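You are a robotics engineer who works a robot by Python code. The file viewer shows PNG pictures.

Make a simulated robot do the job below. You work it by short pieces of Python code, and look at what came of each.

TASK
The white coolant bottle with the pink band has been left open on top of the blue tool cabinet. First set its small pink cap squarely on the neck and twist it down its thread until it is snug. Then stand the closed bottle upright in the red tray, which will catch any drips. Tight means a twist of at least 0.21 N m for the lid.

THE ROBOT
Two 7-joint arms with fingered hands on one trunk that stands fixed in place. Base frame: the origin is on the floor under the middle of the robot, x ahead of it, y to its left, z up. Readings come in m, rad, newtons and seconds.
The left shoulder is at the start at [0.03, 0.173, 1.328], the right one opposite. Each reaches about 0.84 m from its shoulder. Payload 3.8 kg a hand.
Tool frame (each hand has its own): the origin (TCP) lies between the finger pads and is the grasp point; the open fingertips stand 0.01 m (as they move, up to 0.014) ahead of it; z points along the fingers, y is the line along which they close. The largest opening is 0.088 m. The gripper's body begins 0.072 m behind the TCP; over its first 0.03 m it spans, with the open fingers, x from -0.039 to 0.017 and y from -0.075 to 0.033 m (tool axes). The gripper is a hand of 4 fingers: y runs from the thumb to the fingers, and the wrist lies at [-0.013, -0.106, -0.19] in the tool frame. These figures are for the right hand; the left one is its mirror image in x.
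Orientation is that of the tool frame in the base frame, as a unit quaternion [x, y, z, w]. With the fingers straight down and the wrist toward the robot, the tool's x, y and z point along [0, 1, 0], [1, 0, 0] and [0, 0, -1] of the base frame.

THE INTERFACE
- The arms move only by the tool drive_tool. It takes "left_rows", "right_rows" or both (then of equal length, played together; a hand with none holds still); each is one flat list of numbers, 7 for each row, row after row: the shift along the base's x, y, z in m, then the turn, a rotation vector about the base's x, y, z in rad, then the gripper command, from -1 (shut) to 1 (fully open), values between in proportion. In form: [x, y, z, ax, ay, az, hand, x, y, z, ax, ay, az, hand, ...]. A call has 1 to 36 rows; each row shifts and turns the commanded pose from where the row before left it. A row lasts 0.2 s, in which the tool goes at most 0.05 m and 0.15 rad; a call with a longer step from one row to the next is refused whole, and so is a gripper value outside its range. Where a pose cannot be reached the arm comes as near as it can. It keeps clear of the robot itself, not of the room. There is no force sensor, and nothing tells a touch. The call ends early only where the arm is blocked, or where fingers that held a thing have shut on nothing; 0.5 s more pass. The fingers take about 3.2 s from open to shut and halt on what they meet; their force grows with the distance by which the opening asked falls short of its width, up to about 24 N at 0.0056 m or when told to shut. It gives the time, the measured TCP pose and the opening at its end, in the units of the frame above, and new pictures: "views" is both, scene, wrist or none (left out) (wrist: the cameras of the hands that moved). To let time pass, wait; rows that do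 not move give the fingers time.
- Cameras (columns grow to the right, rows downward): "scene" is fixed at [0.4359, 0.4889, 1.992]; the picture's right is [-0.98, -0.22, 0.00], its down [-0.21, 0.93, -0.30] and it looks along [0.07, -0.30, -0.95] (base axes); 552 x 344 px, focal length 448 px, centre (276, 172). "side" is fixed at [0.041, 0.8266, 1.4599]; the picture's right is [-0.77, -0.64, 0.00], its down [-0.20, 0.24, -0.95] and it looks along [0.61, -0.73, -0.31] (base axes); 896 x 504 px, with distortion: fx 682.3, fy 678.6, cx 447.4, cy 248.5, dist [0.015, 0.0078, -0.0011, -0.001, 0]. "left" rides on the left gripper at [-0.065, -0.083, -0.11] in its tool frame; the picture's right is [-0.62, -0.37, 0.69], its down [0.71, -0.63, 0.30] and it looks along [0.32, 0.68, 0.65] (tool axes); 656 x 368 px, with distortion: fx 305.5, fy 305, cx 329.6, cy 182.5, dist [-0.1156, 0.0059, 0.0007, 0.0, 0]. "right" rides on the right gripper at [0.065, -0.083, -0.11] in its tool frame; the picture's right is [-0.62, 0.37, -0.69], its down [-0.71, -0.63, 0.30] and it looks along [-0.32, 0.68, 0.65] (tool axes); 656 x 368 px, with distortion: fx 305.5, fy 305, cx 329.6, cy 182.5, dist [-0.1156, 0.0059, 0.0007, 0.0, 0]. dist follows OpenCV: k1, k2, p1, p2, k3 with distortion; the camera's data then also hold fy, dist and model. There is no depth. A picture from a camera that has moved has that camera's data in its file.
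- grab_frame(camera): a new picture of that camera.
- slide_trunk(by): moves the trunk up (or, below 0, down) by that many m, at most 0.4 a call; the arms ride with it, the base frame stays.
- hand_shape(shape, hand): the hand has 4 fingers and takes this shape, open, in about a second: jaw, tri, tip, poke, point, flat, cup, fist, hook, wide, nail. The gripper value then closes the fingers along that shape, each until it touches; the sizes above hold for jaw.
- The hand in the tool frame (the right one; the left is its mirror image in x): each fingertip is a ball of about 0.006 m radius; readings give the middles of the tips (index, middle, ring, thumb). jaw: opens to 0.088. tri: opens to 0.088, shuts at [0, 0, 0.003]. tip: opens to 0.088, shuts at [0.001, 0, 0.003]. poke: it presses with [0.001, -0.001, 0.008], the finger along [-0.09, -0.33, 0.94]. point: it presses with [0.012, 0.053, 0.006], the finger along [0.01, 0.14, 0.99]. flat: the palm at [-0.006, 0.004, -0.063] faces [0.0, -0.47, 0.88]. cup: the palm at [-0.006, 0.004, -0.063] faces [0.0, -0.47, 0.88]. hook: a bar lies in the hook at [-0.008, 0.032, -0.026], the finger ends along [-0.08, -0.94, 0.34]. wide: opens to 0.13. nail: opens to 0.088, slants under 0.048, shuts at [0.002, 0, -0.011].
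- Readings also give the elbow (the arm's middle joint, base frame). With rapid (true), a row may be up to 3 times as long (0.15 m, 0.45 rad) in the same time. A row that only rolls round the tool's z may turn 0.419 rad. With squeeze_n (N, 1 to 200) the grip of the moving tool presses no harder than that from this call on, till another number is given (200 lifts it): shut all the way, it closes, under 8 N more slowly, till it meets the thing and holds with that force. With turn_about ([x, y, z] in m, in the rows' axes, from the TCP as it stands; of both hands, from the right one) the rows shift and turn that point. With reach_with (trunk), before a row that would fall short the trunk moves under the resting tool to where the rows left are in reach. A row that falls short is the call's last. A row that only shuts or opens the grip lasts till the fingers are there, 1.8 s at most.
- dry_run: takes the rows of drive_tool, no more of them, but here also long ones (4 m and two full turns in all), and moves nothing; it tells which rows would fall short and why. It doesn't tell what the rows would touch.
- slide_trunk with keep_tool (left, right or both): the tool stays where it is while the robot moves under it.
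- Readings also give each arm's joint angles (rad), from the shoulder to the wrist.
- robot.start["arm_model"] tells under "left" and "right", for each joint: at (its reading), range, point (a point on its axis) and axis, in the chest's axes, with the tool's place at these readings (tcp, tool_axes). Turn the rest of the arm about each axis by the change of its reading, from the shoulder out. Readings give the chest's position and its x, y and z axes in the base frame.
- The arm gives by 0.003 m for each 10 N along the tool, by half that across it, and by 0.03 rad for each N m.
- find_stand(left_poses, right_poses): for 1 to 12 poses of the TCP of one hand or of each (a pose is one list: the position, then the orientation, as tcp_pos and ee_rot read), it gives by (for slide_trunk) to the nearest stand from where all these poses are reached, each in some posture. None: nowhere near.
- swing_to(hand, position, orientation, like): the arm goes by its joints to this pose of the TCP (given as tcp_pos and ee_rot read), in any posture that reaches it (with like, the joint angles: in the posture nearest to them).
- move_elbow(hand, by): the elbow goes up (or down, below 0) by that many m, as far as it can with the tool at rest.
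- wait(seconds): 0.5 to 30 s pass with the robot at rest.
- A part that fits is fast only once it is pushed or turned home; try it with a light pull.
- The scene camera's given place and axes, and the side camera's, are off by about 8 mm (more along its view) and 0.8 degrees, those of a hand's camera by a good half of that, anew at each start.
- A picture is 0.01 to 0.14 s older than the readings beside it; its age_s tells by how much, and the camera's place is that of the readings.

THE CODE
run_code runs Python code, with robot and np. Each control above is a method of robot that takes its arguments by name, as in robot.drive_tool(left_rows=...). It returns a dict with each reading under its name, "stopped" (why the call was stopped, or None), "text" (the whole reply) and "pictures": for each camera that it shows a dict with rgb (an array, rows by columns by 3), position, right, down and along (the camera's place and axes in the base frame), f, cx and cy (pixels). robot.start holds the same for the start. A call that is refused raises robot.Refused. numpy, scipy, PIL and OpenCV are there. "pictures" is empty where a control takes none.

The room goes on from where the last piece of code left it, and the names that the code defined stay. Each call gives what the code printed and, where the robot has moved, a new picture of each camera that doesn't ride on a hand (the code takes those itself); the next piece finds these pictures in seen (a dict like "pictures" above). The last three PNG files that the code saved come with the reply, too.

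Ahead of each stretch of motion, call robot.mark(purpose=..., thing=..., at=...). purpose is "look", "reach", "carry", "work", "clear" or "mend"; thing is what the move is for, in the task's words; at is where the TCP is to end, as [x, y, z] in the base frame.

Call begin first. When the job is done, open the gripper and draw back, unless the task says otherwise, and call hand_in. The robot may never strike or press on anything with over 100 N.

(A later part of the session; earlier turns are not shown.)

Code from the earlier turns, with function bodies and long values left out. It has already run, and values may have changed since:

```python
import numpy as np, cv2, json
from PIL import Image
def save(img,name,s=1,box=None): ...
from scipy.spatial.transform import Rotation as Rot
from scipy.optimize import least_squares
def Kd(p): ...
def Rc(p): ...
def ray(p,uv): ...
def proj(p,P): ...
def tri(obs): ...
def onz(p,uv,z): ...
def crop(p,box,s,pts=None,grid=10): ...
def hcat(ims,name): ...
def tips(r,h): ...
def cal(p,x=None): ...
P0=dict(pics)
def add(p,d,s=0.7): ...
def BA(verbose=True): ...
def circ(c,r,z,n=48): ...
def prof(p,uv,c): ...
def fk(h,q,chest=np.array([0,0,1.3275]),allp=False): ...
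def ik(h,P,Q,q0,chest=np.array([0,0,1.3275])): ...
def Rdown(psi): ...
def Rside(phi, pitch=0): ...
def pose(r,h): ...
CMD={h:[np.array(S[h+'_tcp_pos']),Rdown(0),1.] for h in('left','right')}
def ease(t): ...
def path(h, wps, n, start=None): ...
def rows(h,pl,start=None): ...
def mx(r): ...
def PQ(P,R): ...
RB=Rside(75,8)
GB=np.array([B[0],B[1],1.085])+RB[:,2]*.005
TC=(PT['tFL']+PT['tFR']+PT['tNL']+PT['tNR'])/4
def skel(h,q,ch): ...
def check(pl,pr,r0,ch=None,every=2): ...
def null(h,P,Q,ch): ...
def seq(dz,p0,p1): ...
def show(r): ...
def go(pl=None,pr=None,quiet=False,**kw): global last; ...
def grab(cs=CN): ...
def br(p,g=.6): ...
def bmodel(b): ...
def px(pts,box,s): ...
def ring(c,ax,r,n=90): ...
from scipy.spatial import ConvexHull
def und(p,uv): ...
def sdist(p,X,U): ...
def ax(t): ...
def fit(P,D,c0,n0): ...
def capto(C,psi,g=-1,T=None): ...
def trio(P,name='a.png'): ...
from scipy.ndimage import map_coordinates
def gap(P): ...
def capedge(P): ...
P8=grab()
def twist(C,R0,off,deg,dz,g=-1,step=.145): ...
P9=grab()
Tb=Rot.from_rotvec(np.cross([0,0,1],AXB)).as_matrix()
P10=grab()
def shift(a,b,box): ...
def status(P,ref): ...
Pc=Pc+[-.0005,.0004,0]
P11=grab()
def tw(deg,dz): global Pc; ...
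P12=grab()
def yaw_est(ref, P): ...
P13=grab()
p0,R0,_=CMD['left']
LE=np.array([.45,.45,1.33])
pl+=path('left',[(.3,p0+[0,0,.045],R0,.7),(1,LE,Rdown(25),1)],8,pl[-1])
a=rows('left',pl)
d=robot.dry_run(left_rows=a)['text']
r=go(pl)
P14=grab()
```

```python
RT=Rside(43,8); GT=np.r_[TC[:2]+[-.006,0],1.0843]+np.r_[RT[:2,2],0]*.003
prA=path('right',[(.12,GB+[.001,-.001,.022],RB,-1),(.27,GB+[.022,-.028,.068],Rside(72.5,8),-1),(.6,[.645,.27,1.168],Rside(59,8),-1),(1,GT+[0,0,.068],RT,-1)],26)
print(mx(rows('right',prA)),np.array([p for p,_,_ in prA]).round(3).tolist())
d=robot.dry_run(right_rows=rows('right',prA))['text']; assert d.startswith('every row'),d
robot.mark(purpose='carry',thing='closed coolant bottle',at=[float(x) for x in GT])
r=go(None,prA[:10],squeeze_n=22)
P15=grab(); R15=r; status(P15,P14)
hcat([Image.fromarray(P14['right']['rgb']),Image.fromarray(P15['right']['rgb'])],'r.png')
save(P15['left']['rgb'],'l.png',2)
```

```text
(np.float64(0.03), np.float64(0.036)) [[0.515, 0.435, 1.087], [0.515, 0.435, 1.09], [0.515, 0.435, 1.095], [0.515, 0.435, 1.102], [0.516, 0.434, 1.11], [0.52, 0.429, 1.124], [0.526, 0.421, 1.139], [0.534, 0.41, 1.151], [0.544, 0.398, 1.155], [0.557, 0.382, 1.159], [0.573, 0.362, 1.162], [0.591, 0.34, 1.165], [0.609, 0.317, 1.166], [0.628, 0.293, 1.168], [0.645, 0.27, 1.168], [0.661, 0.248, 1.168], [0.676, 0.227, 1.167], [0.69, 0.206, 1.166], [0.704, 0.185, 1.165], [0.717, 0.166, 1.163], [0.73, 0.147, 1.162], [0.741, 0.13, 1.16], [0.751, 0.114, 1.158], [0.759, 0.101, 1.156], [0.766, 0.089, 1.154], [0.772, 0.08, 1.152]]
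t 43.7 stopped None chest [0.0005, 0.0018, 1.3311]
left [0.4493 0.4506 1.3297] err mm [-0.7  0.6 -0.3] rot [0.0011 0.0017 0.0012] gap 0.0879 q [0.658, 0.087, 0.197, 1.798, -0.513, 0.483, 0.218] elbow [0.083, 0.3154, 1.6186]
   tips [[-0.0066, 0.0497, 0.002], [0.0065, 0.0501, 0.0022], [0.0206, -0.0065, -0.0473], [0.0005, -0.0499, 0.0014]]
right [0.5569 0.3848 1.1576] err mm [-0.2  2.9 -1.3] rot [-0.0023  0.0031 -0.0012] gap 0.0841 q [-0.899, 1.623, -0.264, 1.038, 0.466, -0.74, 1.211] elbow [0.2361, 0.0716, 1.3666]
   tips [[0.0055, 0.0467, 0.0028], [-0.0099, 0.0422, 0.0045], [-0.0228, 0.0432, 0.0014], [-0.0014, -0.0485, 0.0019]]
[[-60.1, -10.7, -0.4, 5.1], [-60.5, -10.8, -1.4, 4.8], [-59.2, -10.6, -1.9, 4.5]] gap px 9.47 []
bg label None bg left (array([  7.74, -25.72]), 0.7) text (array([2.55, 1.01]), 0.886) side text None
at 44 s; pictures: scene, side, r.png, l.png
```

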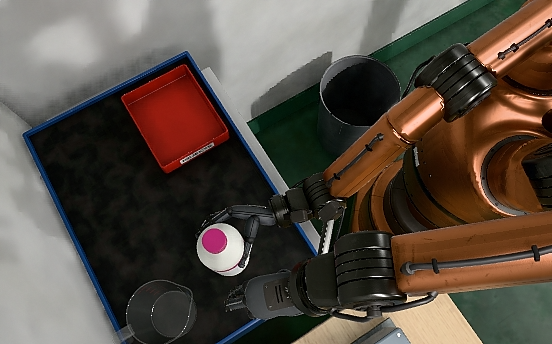

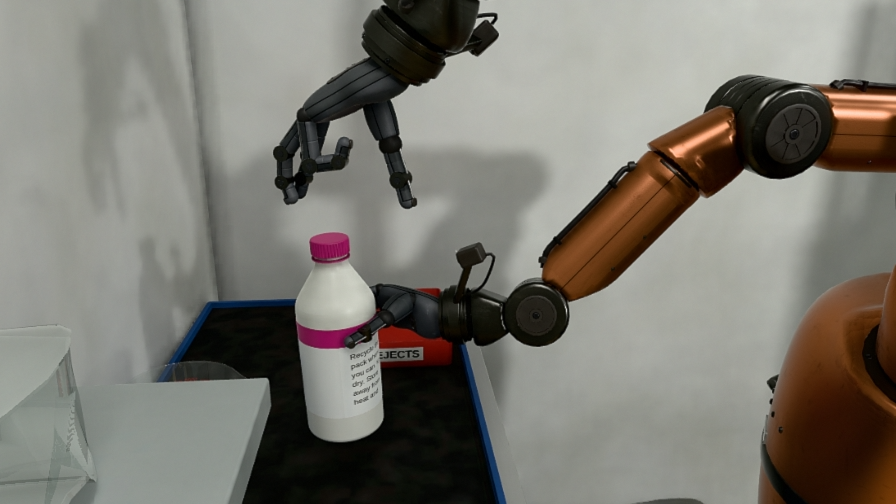

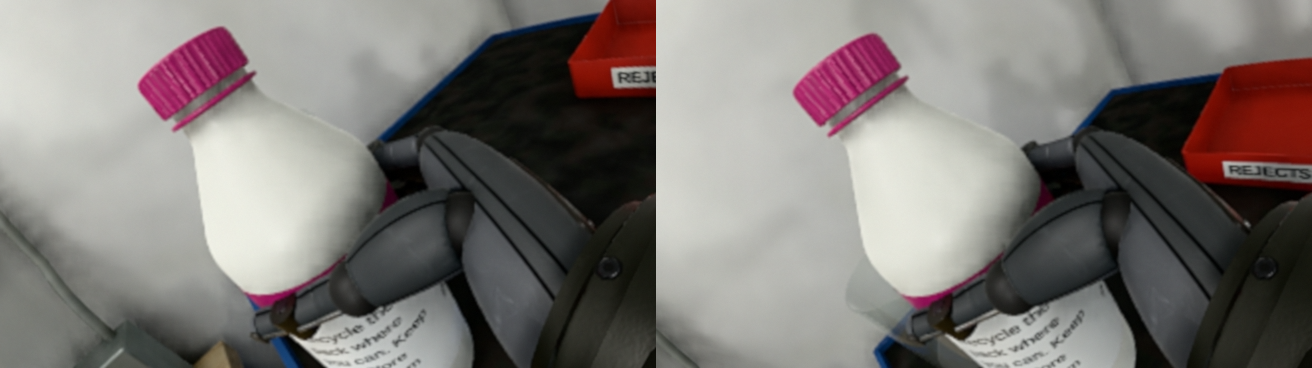

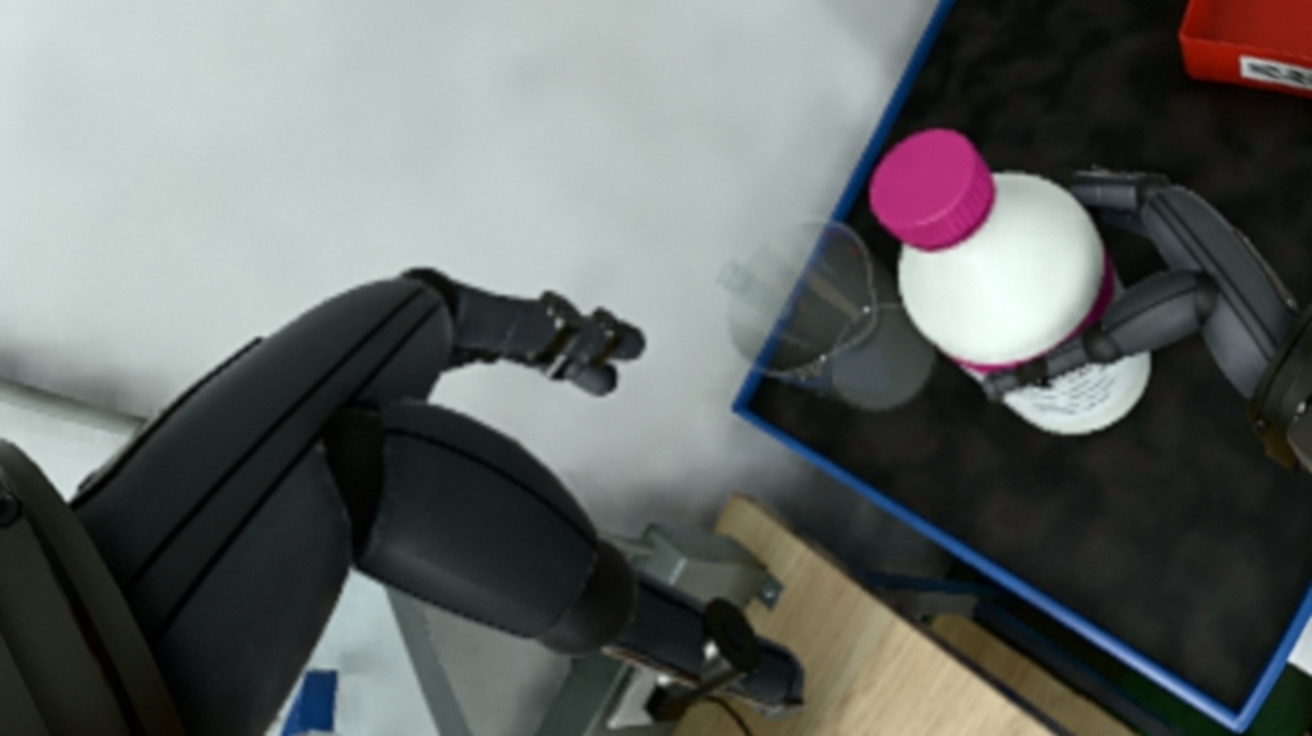

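```python
def edgepts(p,X,score,rng=5,n=60):
    uv=proj(p,X); H=uv[ConvexHull(uv).vertices]; H=np.vstack([H,H[0]]); s=np.r_[0,np.cumsum(np.linalg.norm(np.diff(H,axis=0),axis=1))]; o=[]
    for t in np.linspace(0,s[-1],n,endpoint=False):
        i=np.searchsorted(s,t,'right')-1; d=(H[i+1]-H[i])/(s[i+1]-s[i]); q=H[i]+d*(t-s[i]); nn=np.array([d[1],-d[0]])
        k=np.arange(-rng,rng,.1); xy=q+k[:,None]*nn; v=map_coordinates(score,[xy[:,1],xy[:,0]],order=1)
        if v[0]>90 and v[-1]<45: o.append(xy[np.nonzero(v>(v[0]+v[-1])/2)[0][-1]])
    return np.array(o)
def pinkc(p,box):
    x0,y0,x1,y1=box; im=p['rgb'][y0:y1,x0:x1].astype(int); m=(im[...,0]-im[...,1]>60)&(im[...,2]-im[...,1]>25)
    return m
top=tri([(cal(P15['side']),(328.8,239)),(cal(P15['scene']),(213.5,240.5)),(cal(P15['left']),(461.5,87))]); print(top)
def fitb(P,top,cams,b0):
    def mod(b):
        a=(top-b)/np.linalg.norm(top-b); return np.vstack([ring(b+a*.004,a,.0425),ring(b,a,.039),ring(b+a*.14,a,.0425)])
    b=b0
    for rng in(9,5,3):
        E=[]
        for c in cams:
            q=cal(P[c]); e=edgepts(q,mod(b),P[c]['rgb'][...,1].astype(float),rng); t=proj(q,[b,top]); u=(e-t[0])@(t[1]-t[0])/np.sum((t[1]-t[0])**2); E.append((q,und(q,e[u<.5])))
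        s=least_squares(lambda b:np.concatenate([sdist(q,mod(b),u) for q,u in E]+[[(np.linalg.norm(top-b)-.2215)/.0005]]),b,loss='soft_l1',x_scale=.001); b=s.x
    print('base',b,'axis',(top-b)/np.linalg.norm(top-b),'len',np.linalg.norm(top-b),'rms',np.sqrt((s.fun**2).mean()),len(s.fun)); return b,mod(b)
b15,M=fitb(P15,top[0],['side','left'],top[0]-[.001,.008,.2215])
print(R15['right_tcp_pos'])
hcat([crop(P15['side'],(270,220,420,460),4,proj(cal(P15['side']),np.vstack([M[::4],top[0]])),20),crop(P15['left'],(420,50,600,240),5,proj(cal(P15['left']),np.vstack([M[::4],top[0]])),20)],'a.png')
```

```text
(array([0.5584, 0.3853, 1.2534]), [array([-0.2, -0.1]), array([-0.1, -0.5]), array([-0.4,  1.1])])
base [0.5527 0.3791 1.0347] axis [0.026  0.0283 0.9993] len 0.21890988615050508 rms 0.8016029057709082 62
[0.5569, 0.3848, 1.1576]
at 44 s; pictures: a.png
```

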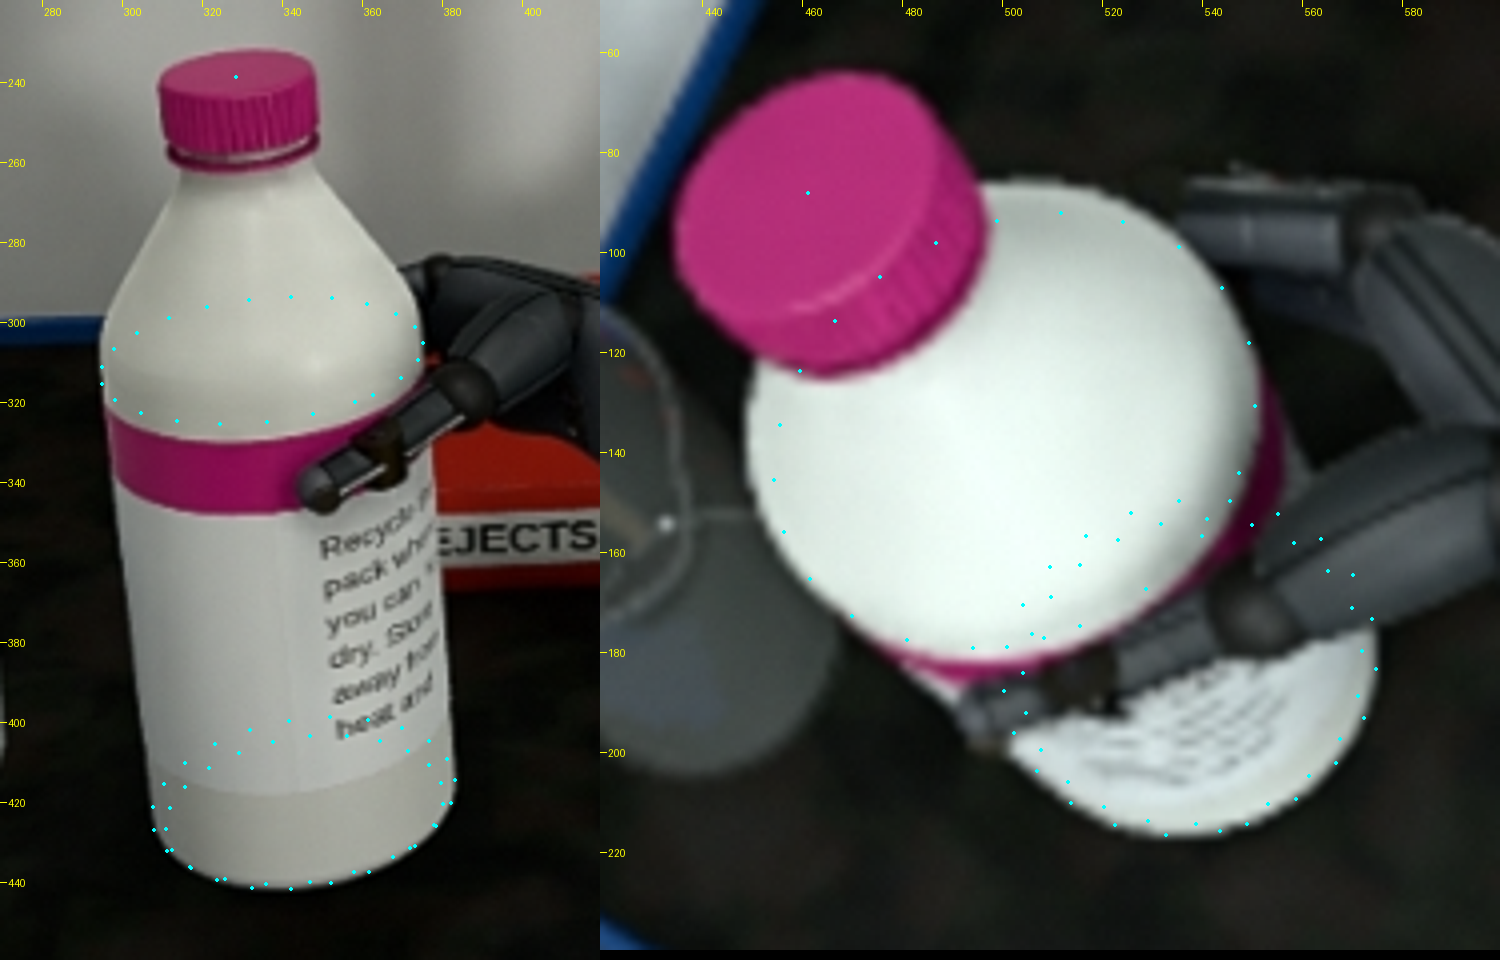

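```python
a15=(top[0]-b15)/np.linalg.norm(top[0]-b15)
p0,R0,_=CMD['right']; Pm,Rm=pose(R15,'right')
ob=R0.T@(b15-Pm); print(ob)
phi0=np.degrees(np.arctan2(R0[1,2],R0[0,2]))
Rk=Rot.from_rotvec(np.cross(a15,[0,0,1])).as_matrix()@R0
def Rc_(phi): return Rot.from_rotvec([0,0,np.radians(phi-phi0)]).as_matrix()@Rk
RT=Rc_(43); GT=np.r_[TC[:2]+[-.005,-.002],.964+.0013]-RT@ob; print(GT)
pr=path('right',[(.3,[.655,.255,1.17],Rc_(58),-1),(.62,GT+[-.014,.02,.072],Rc_(45),-1),(.75,GT+[-.001,.001,.05],RT,-1),(1,GT+[0,0,.009],RT,-1)],22)
print(mx(rows('right',pr)))
d=robot.dry_run(right_rows=rows('right',pr+[(GT-[0,0,.003],RT,-1)]))['text']; assert d.startswith('every row'),d
robot.mark(purpose='carry',thing='closed coolant bottle',at=[float(x) for x in GT])
r=go(None,pr)
P16=grab(); R16=r; print(gap(P16))
Pm2,Rm2=pose(r,'right'); M2=(np.vstack([M[::4],top[0]])-Pm)@Rm@Rm2.T+Pm2; print('base',Pm2+Rm2@Rm.T@(b15-Pm),'axis',Rm2@Rm.T@a15)
hcat([Image.fromarray(P15['right']['rgb']),Image.fromarray(P16['right']['rgb'])],'r.png')
hcat([crop(P16['side'],(320,180,520,380),4,proj(cal(P16['side']),M2),20),crop(P16['scene'],(100,40,260,200),5,proj(cal(P16['scene']),M2),20)],'a.png')
```

```text
[-0.1227 -0.0019  0.0104]
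[0.7726 0.0775 1.0884]
(np.float64(0.041), np.float64(0.042))
t 49.1 stopped None chest [0.0014, 0.0008, 1.3276]
left [0.4495 0.4503 1.3288] err mm [-0.5  0.3 -1.2] rot [0.0011 0.0017 0.0012] gap 0.0879 q [0.658, 0.084, 0.199, 1.794, -0.51, 0.49, 0.215] elbow [0.082, 0.3137, 1.6162]
   tips [[-0.0066, 0.0497, 0.002], [0.0065, 0.0501, 0.0022], [0.0206, -0.0065, -0.0473], [0.0005, -0.0499, 0.0014]]
right [0.7721 0.0791 1.0976] err mm [-0.5  1.6  0.2] rot [-0.0035  0.0023  0.0021] gap 0.0861 q [-0.354, 1.751, -0.421, 0.677, 0.468, -0.674, 1.239] elbow [0.3267, -0.052, 1.2766]
   tips [[0.0044, 0.0486, 0.0032], [-0.0099, 0.0422, 0.0045], [-0.0245, 0.0419, 0.001], [-0.0014, -0.0485, 0.0019]]
[[-59.9, -9.0, -2.3, 5.7], [-59.8, -10.0, -2.4, 5.2], [-58.4, -10.1, -2.3, 4.4]]
base [0.7704 0.0772 0.9745] axis [-0.0015  0.0029  1.    ]
at 49 s; pictures: scene, side, r.png, a.png
```

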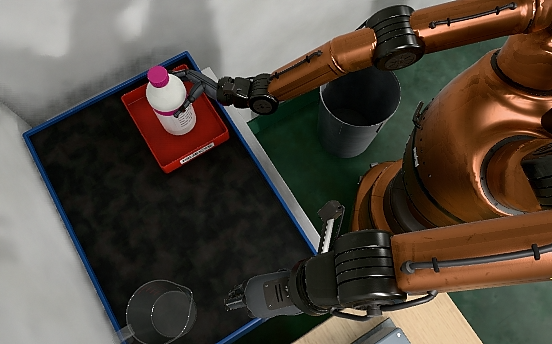

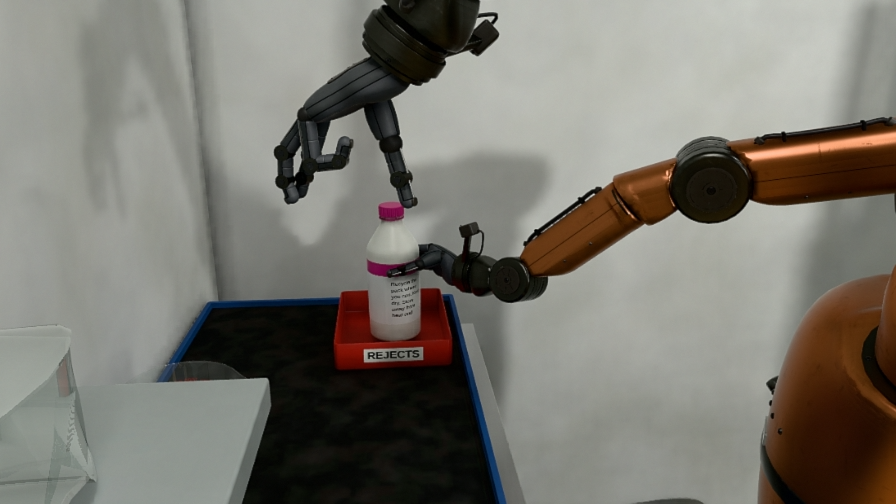

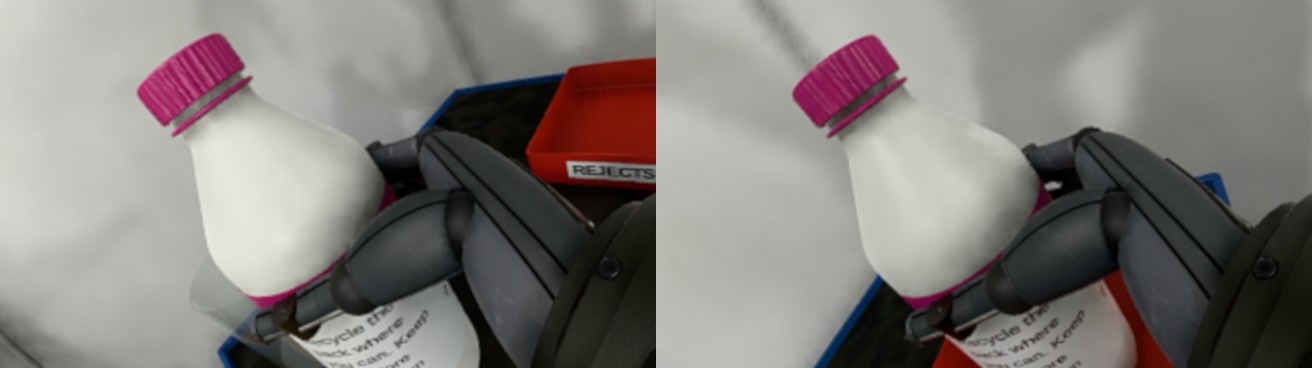

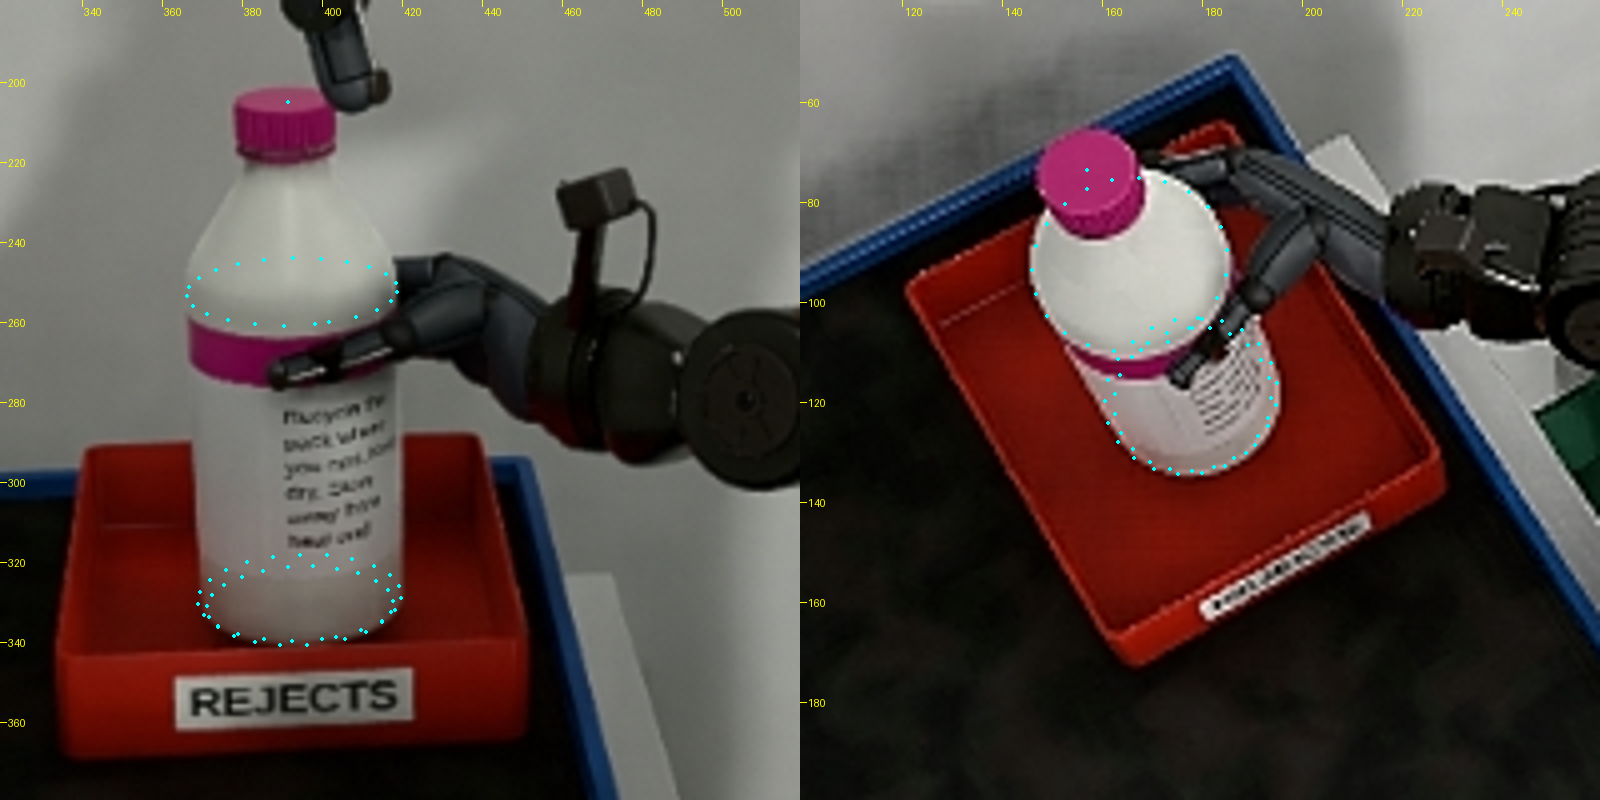

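```python
GT2=GT-[0,0,.0035]
r=go(None,path('right',[(1,GT2,RT,-1)],4))
P17=grab(); print(gap(P17))
print('cap moved px',shift(P16['side'],P17['side'],(365,210,400,255)),'hand px',shift(P16['side'],P17['side'],(455,218,490,260)),'expected',proj(cal(P17['side']),[.77,.077,1.16-.0125])-proj(cal(P17['side']),[.77,.077,1.16]))
```

```text
t 50.2 stopped None chest [0.0, -0.0012, 1.3276]
left [0.4499 0.4493 1.3295] err mm [-0.1 -0.7 -0.5] rot [0.0028 0.0006 0.0012] gap 0.0879 q [0.658, 0.084, 0.199, 1.794, -0.51, 0.49, 0.215] elbow [0.082, 0.3137, 1.6162]
   tips [[-0.0066, 0.0497, 0.002], [0.0065, 0.0501, 0.0022], [0.0206, -0.0065, -0.0473], [0.0005, -0.0499, 0.0014]]
right [0.772  0.08   1.0879] err mm [-0.6  2.5  3. ] rot [-0.0032 -0.0022  0.003 ] gap 0.0861 q [-0.332, 1.799, -0.419, 0.602, 0.476, -0.66, 1.218] elbow [0.3238, -0.0582, 1.2579]
   tips [[0.0044, 0.0486, 0.0032], [-0.0087, 0.0412, 0.0042], [-0.0231, 0.0412, 0.0015], [0.0003, -0.0494, 0.0017]]
[[-62.9, -12.3, -4.7, 2.9], [-62.9, -12.6, -4.8, 2.3], [-61.3, -12.7, -4.6, 2.2]]
cap moved px (array([0.91, 5.6 ]), 0.997) hand px (array([0.21, 6.63]), 0.997) expected [[0.177  7.4658]]
at 50 s; pictures: scene, side
```

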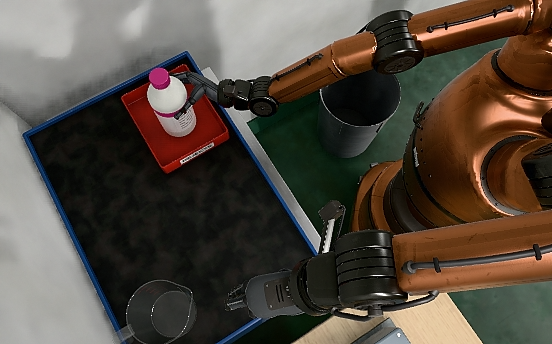

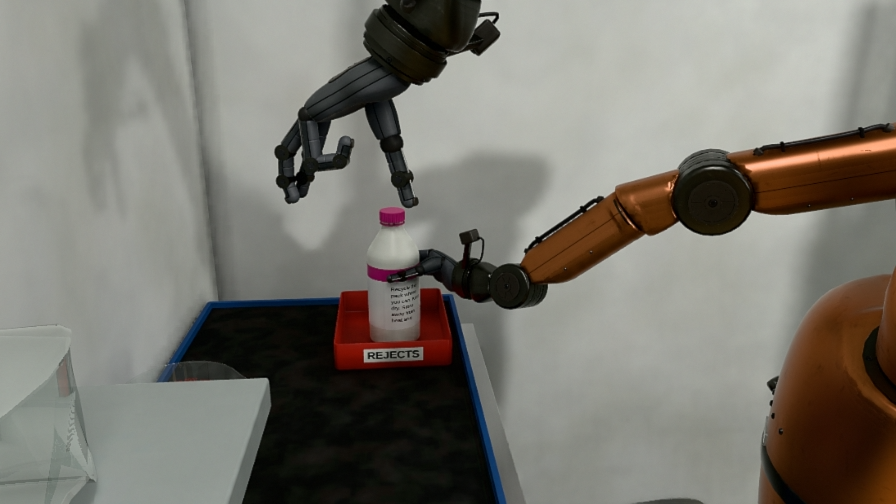

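```python
RE=GT-RT[:,2]*.16+[0,0,.045]
pr=[(GT2,RT,.9)]; pr+=path('right',[(.4,GT-RT[:,2]*.065+[0,0,.008],RT,1),(1,RE,RT,1)],8,pr[-1])
print(mx(rows('right',pr))); d=robot.dry_run(right_rows=rows('right',pr))['text']; assert d.startswith('every row'),d
robot.mark(purpose='clear',thing='closed coolant bottle',at=[float(x) for x in RE])
r=go(None,pr)
P18=grab()
hcat([crop(P18['side'],(320,180,520,380),4,None,20),crop(P18['scene'],(100,40,260,200),5,None,20)],'a.png')
save(P18['right']['rgb'],'r.png',2)
print('tray',shift(P0['side'],P18['side'],(355,345,455,372)),'jug',shift(P0['scene'],P18['scene'],(122,276,200,338)))
```

```text
(np.float64(0.028), np.float64(0.0))
t 54.0 stopped None chest [0.0007, 0.0001, 1.3265]
left [0.4501 0.4493 1.3294] err mm [ 0.1 -0.7 -0.6] rot [0.0028 0.0006 0.0012] gap 0.0879 q [0.658, 0.084, 0.199, 1.791, -0.508, 0.494, 0.213] elbow [0.0818, 0.3124, 1.6185]
   tips [[-0.0066, 0.0497, 0.002], [0.0065, 0.0501, 0.0022], [0.0206, -0.0065, -0.0473], [0.0005, -0.0499, 0.0014]]
right [ 0.6554 -0.0286  1.1493] err mm [-0.7  2.2 -0.7] rot [-0.0019 -0.0017  0.0017] gap 0.1296 q [-0.483, 1.293, -0.527, 1.728, 0.183, -1.199, 1.614] elbow [0.3196, -0.0679, 1.4284]
   tips [[0.0058, 0.0692, -0.012], [-0.0083, 0.0704, -0.0112], [-0.0235, 0.0708, -0.0141], [-0.0011, -0.0709, -0.013]]
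tray (array([0.01, 0.01]), 0.857) jug (array([ 0.03, -0.12]), 0.995)
at 54 s; pictures: scene, side, a.png, r.png
```

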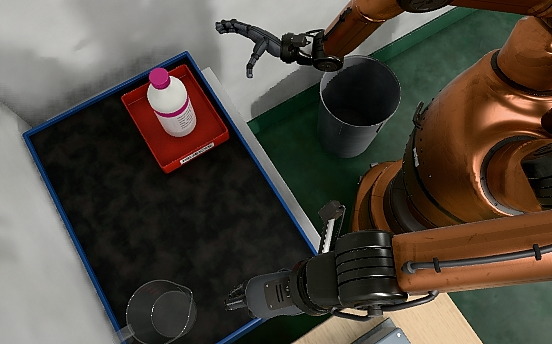

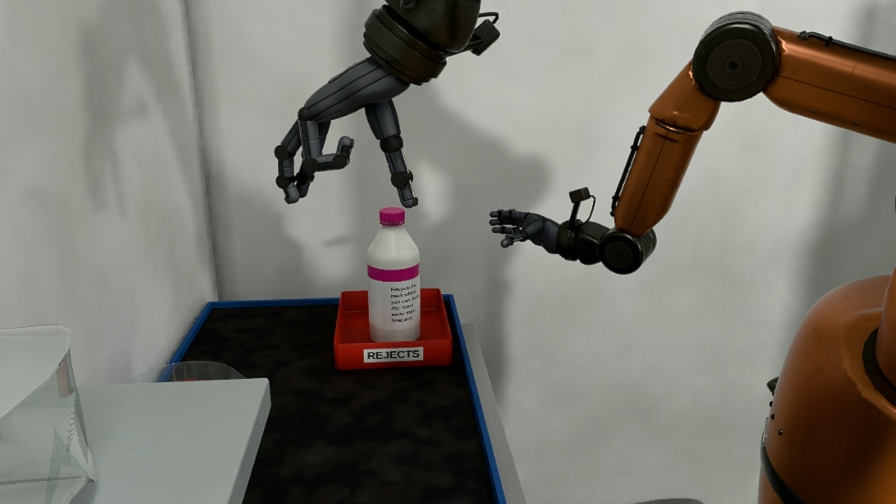

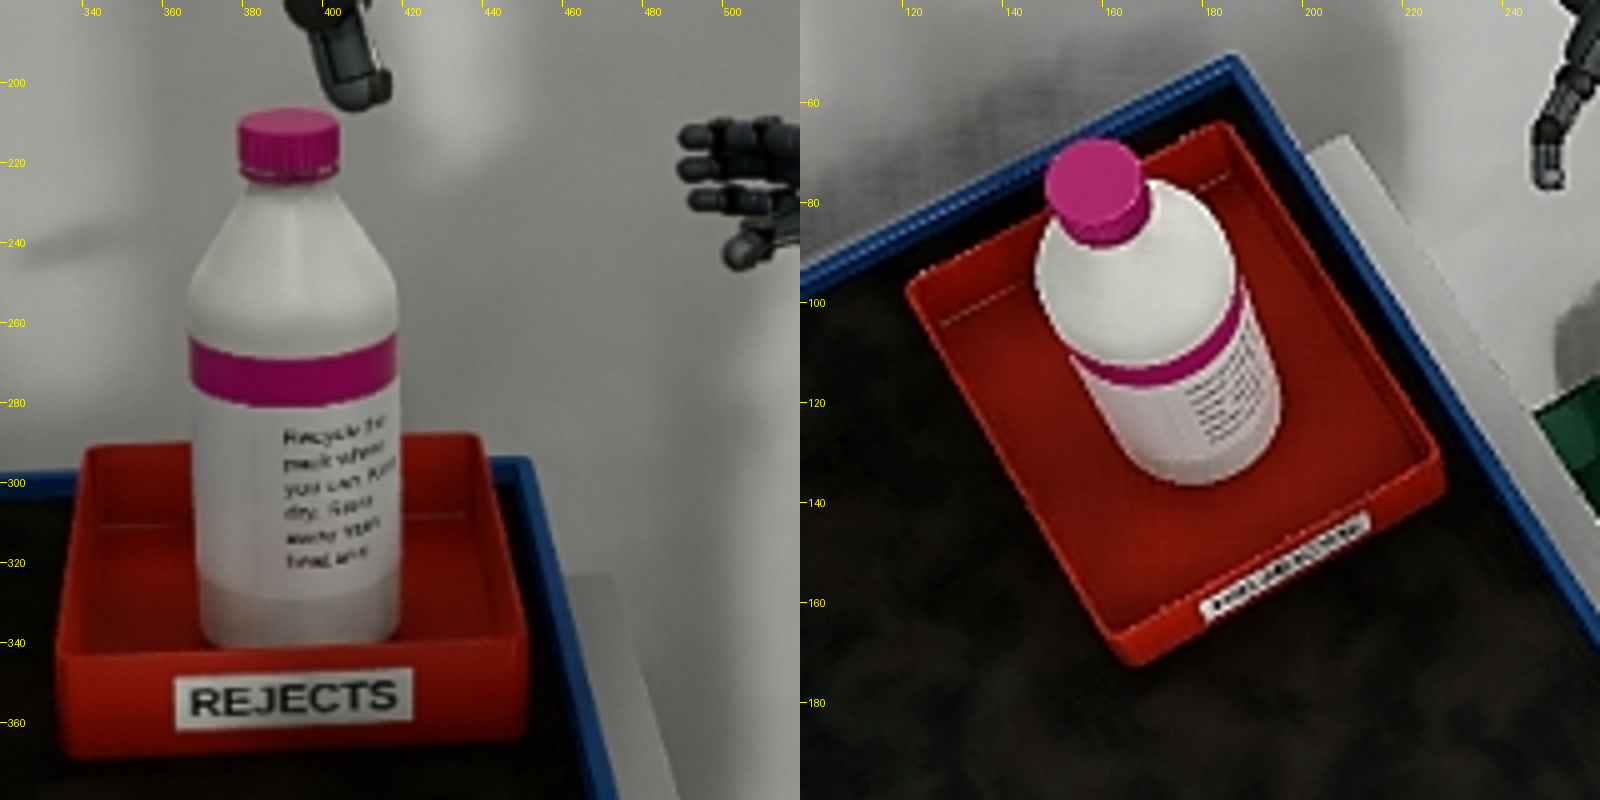

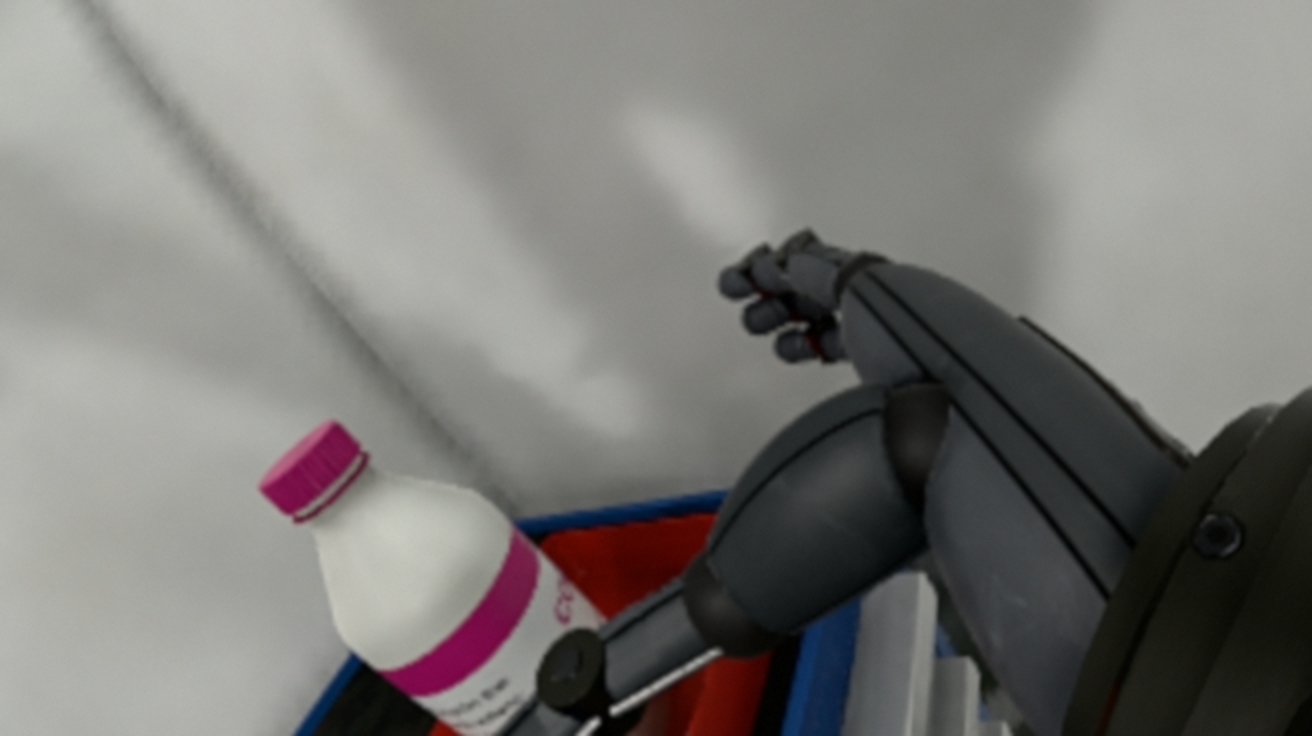

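Request:
hand_in()

```text
Handed in.
```

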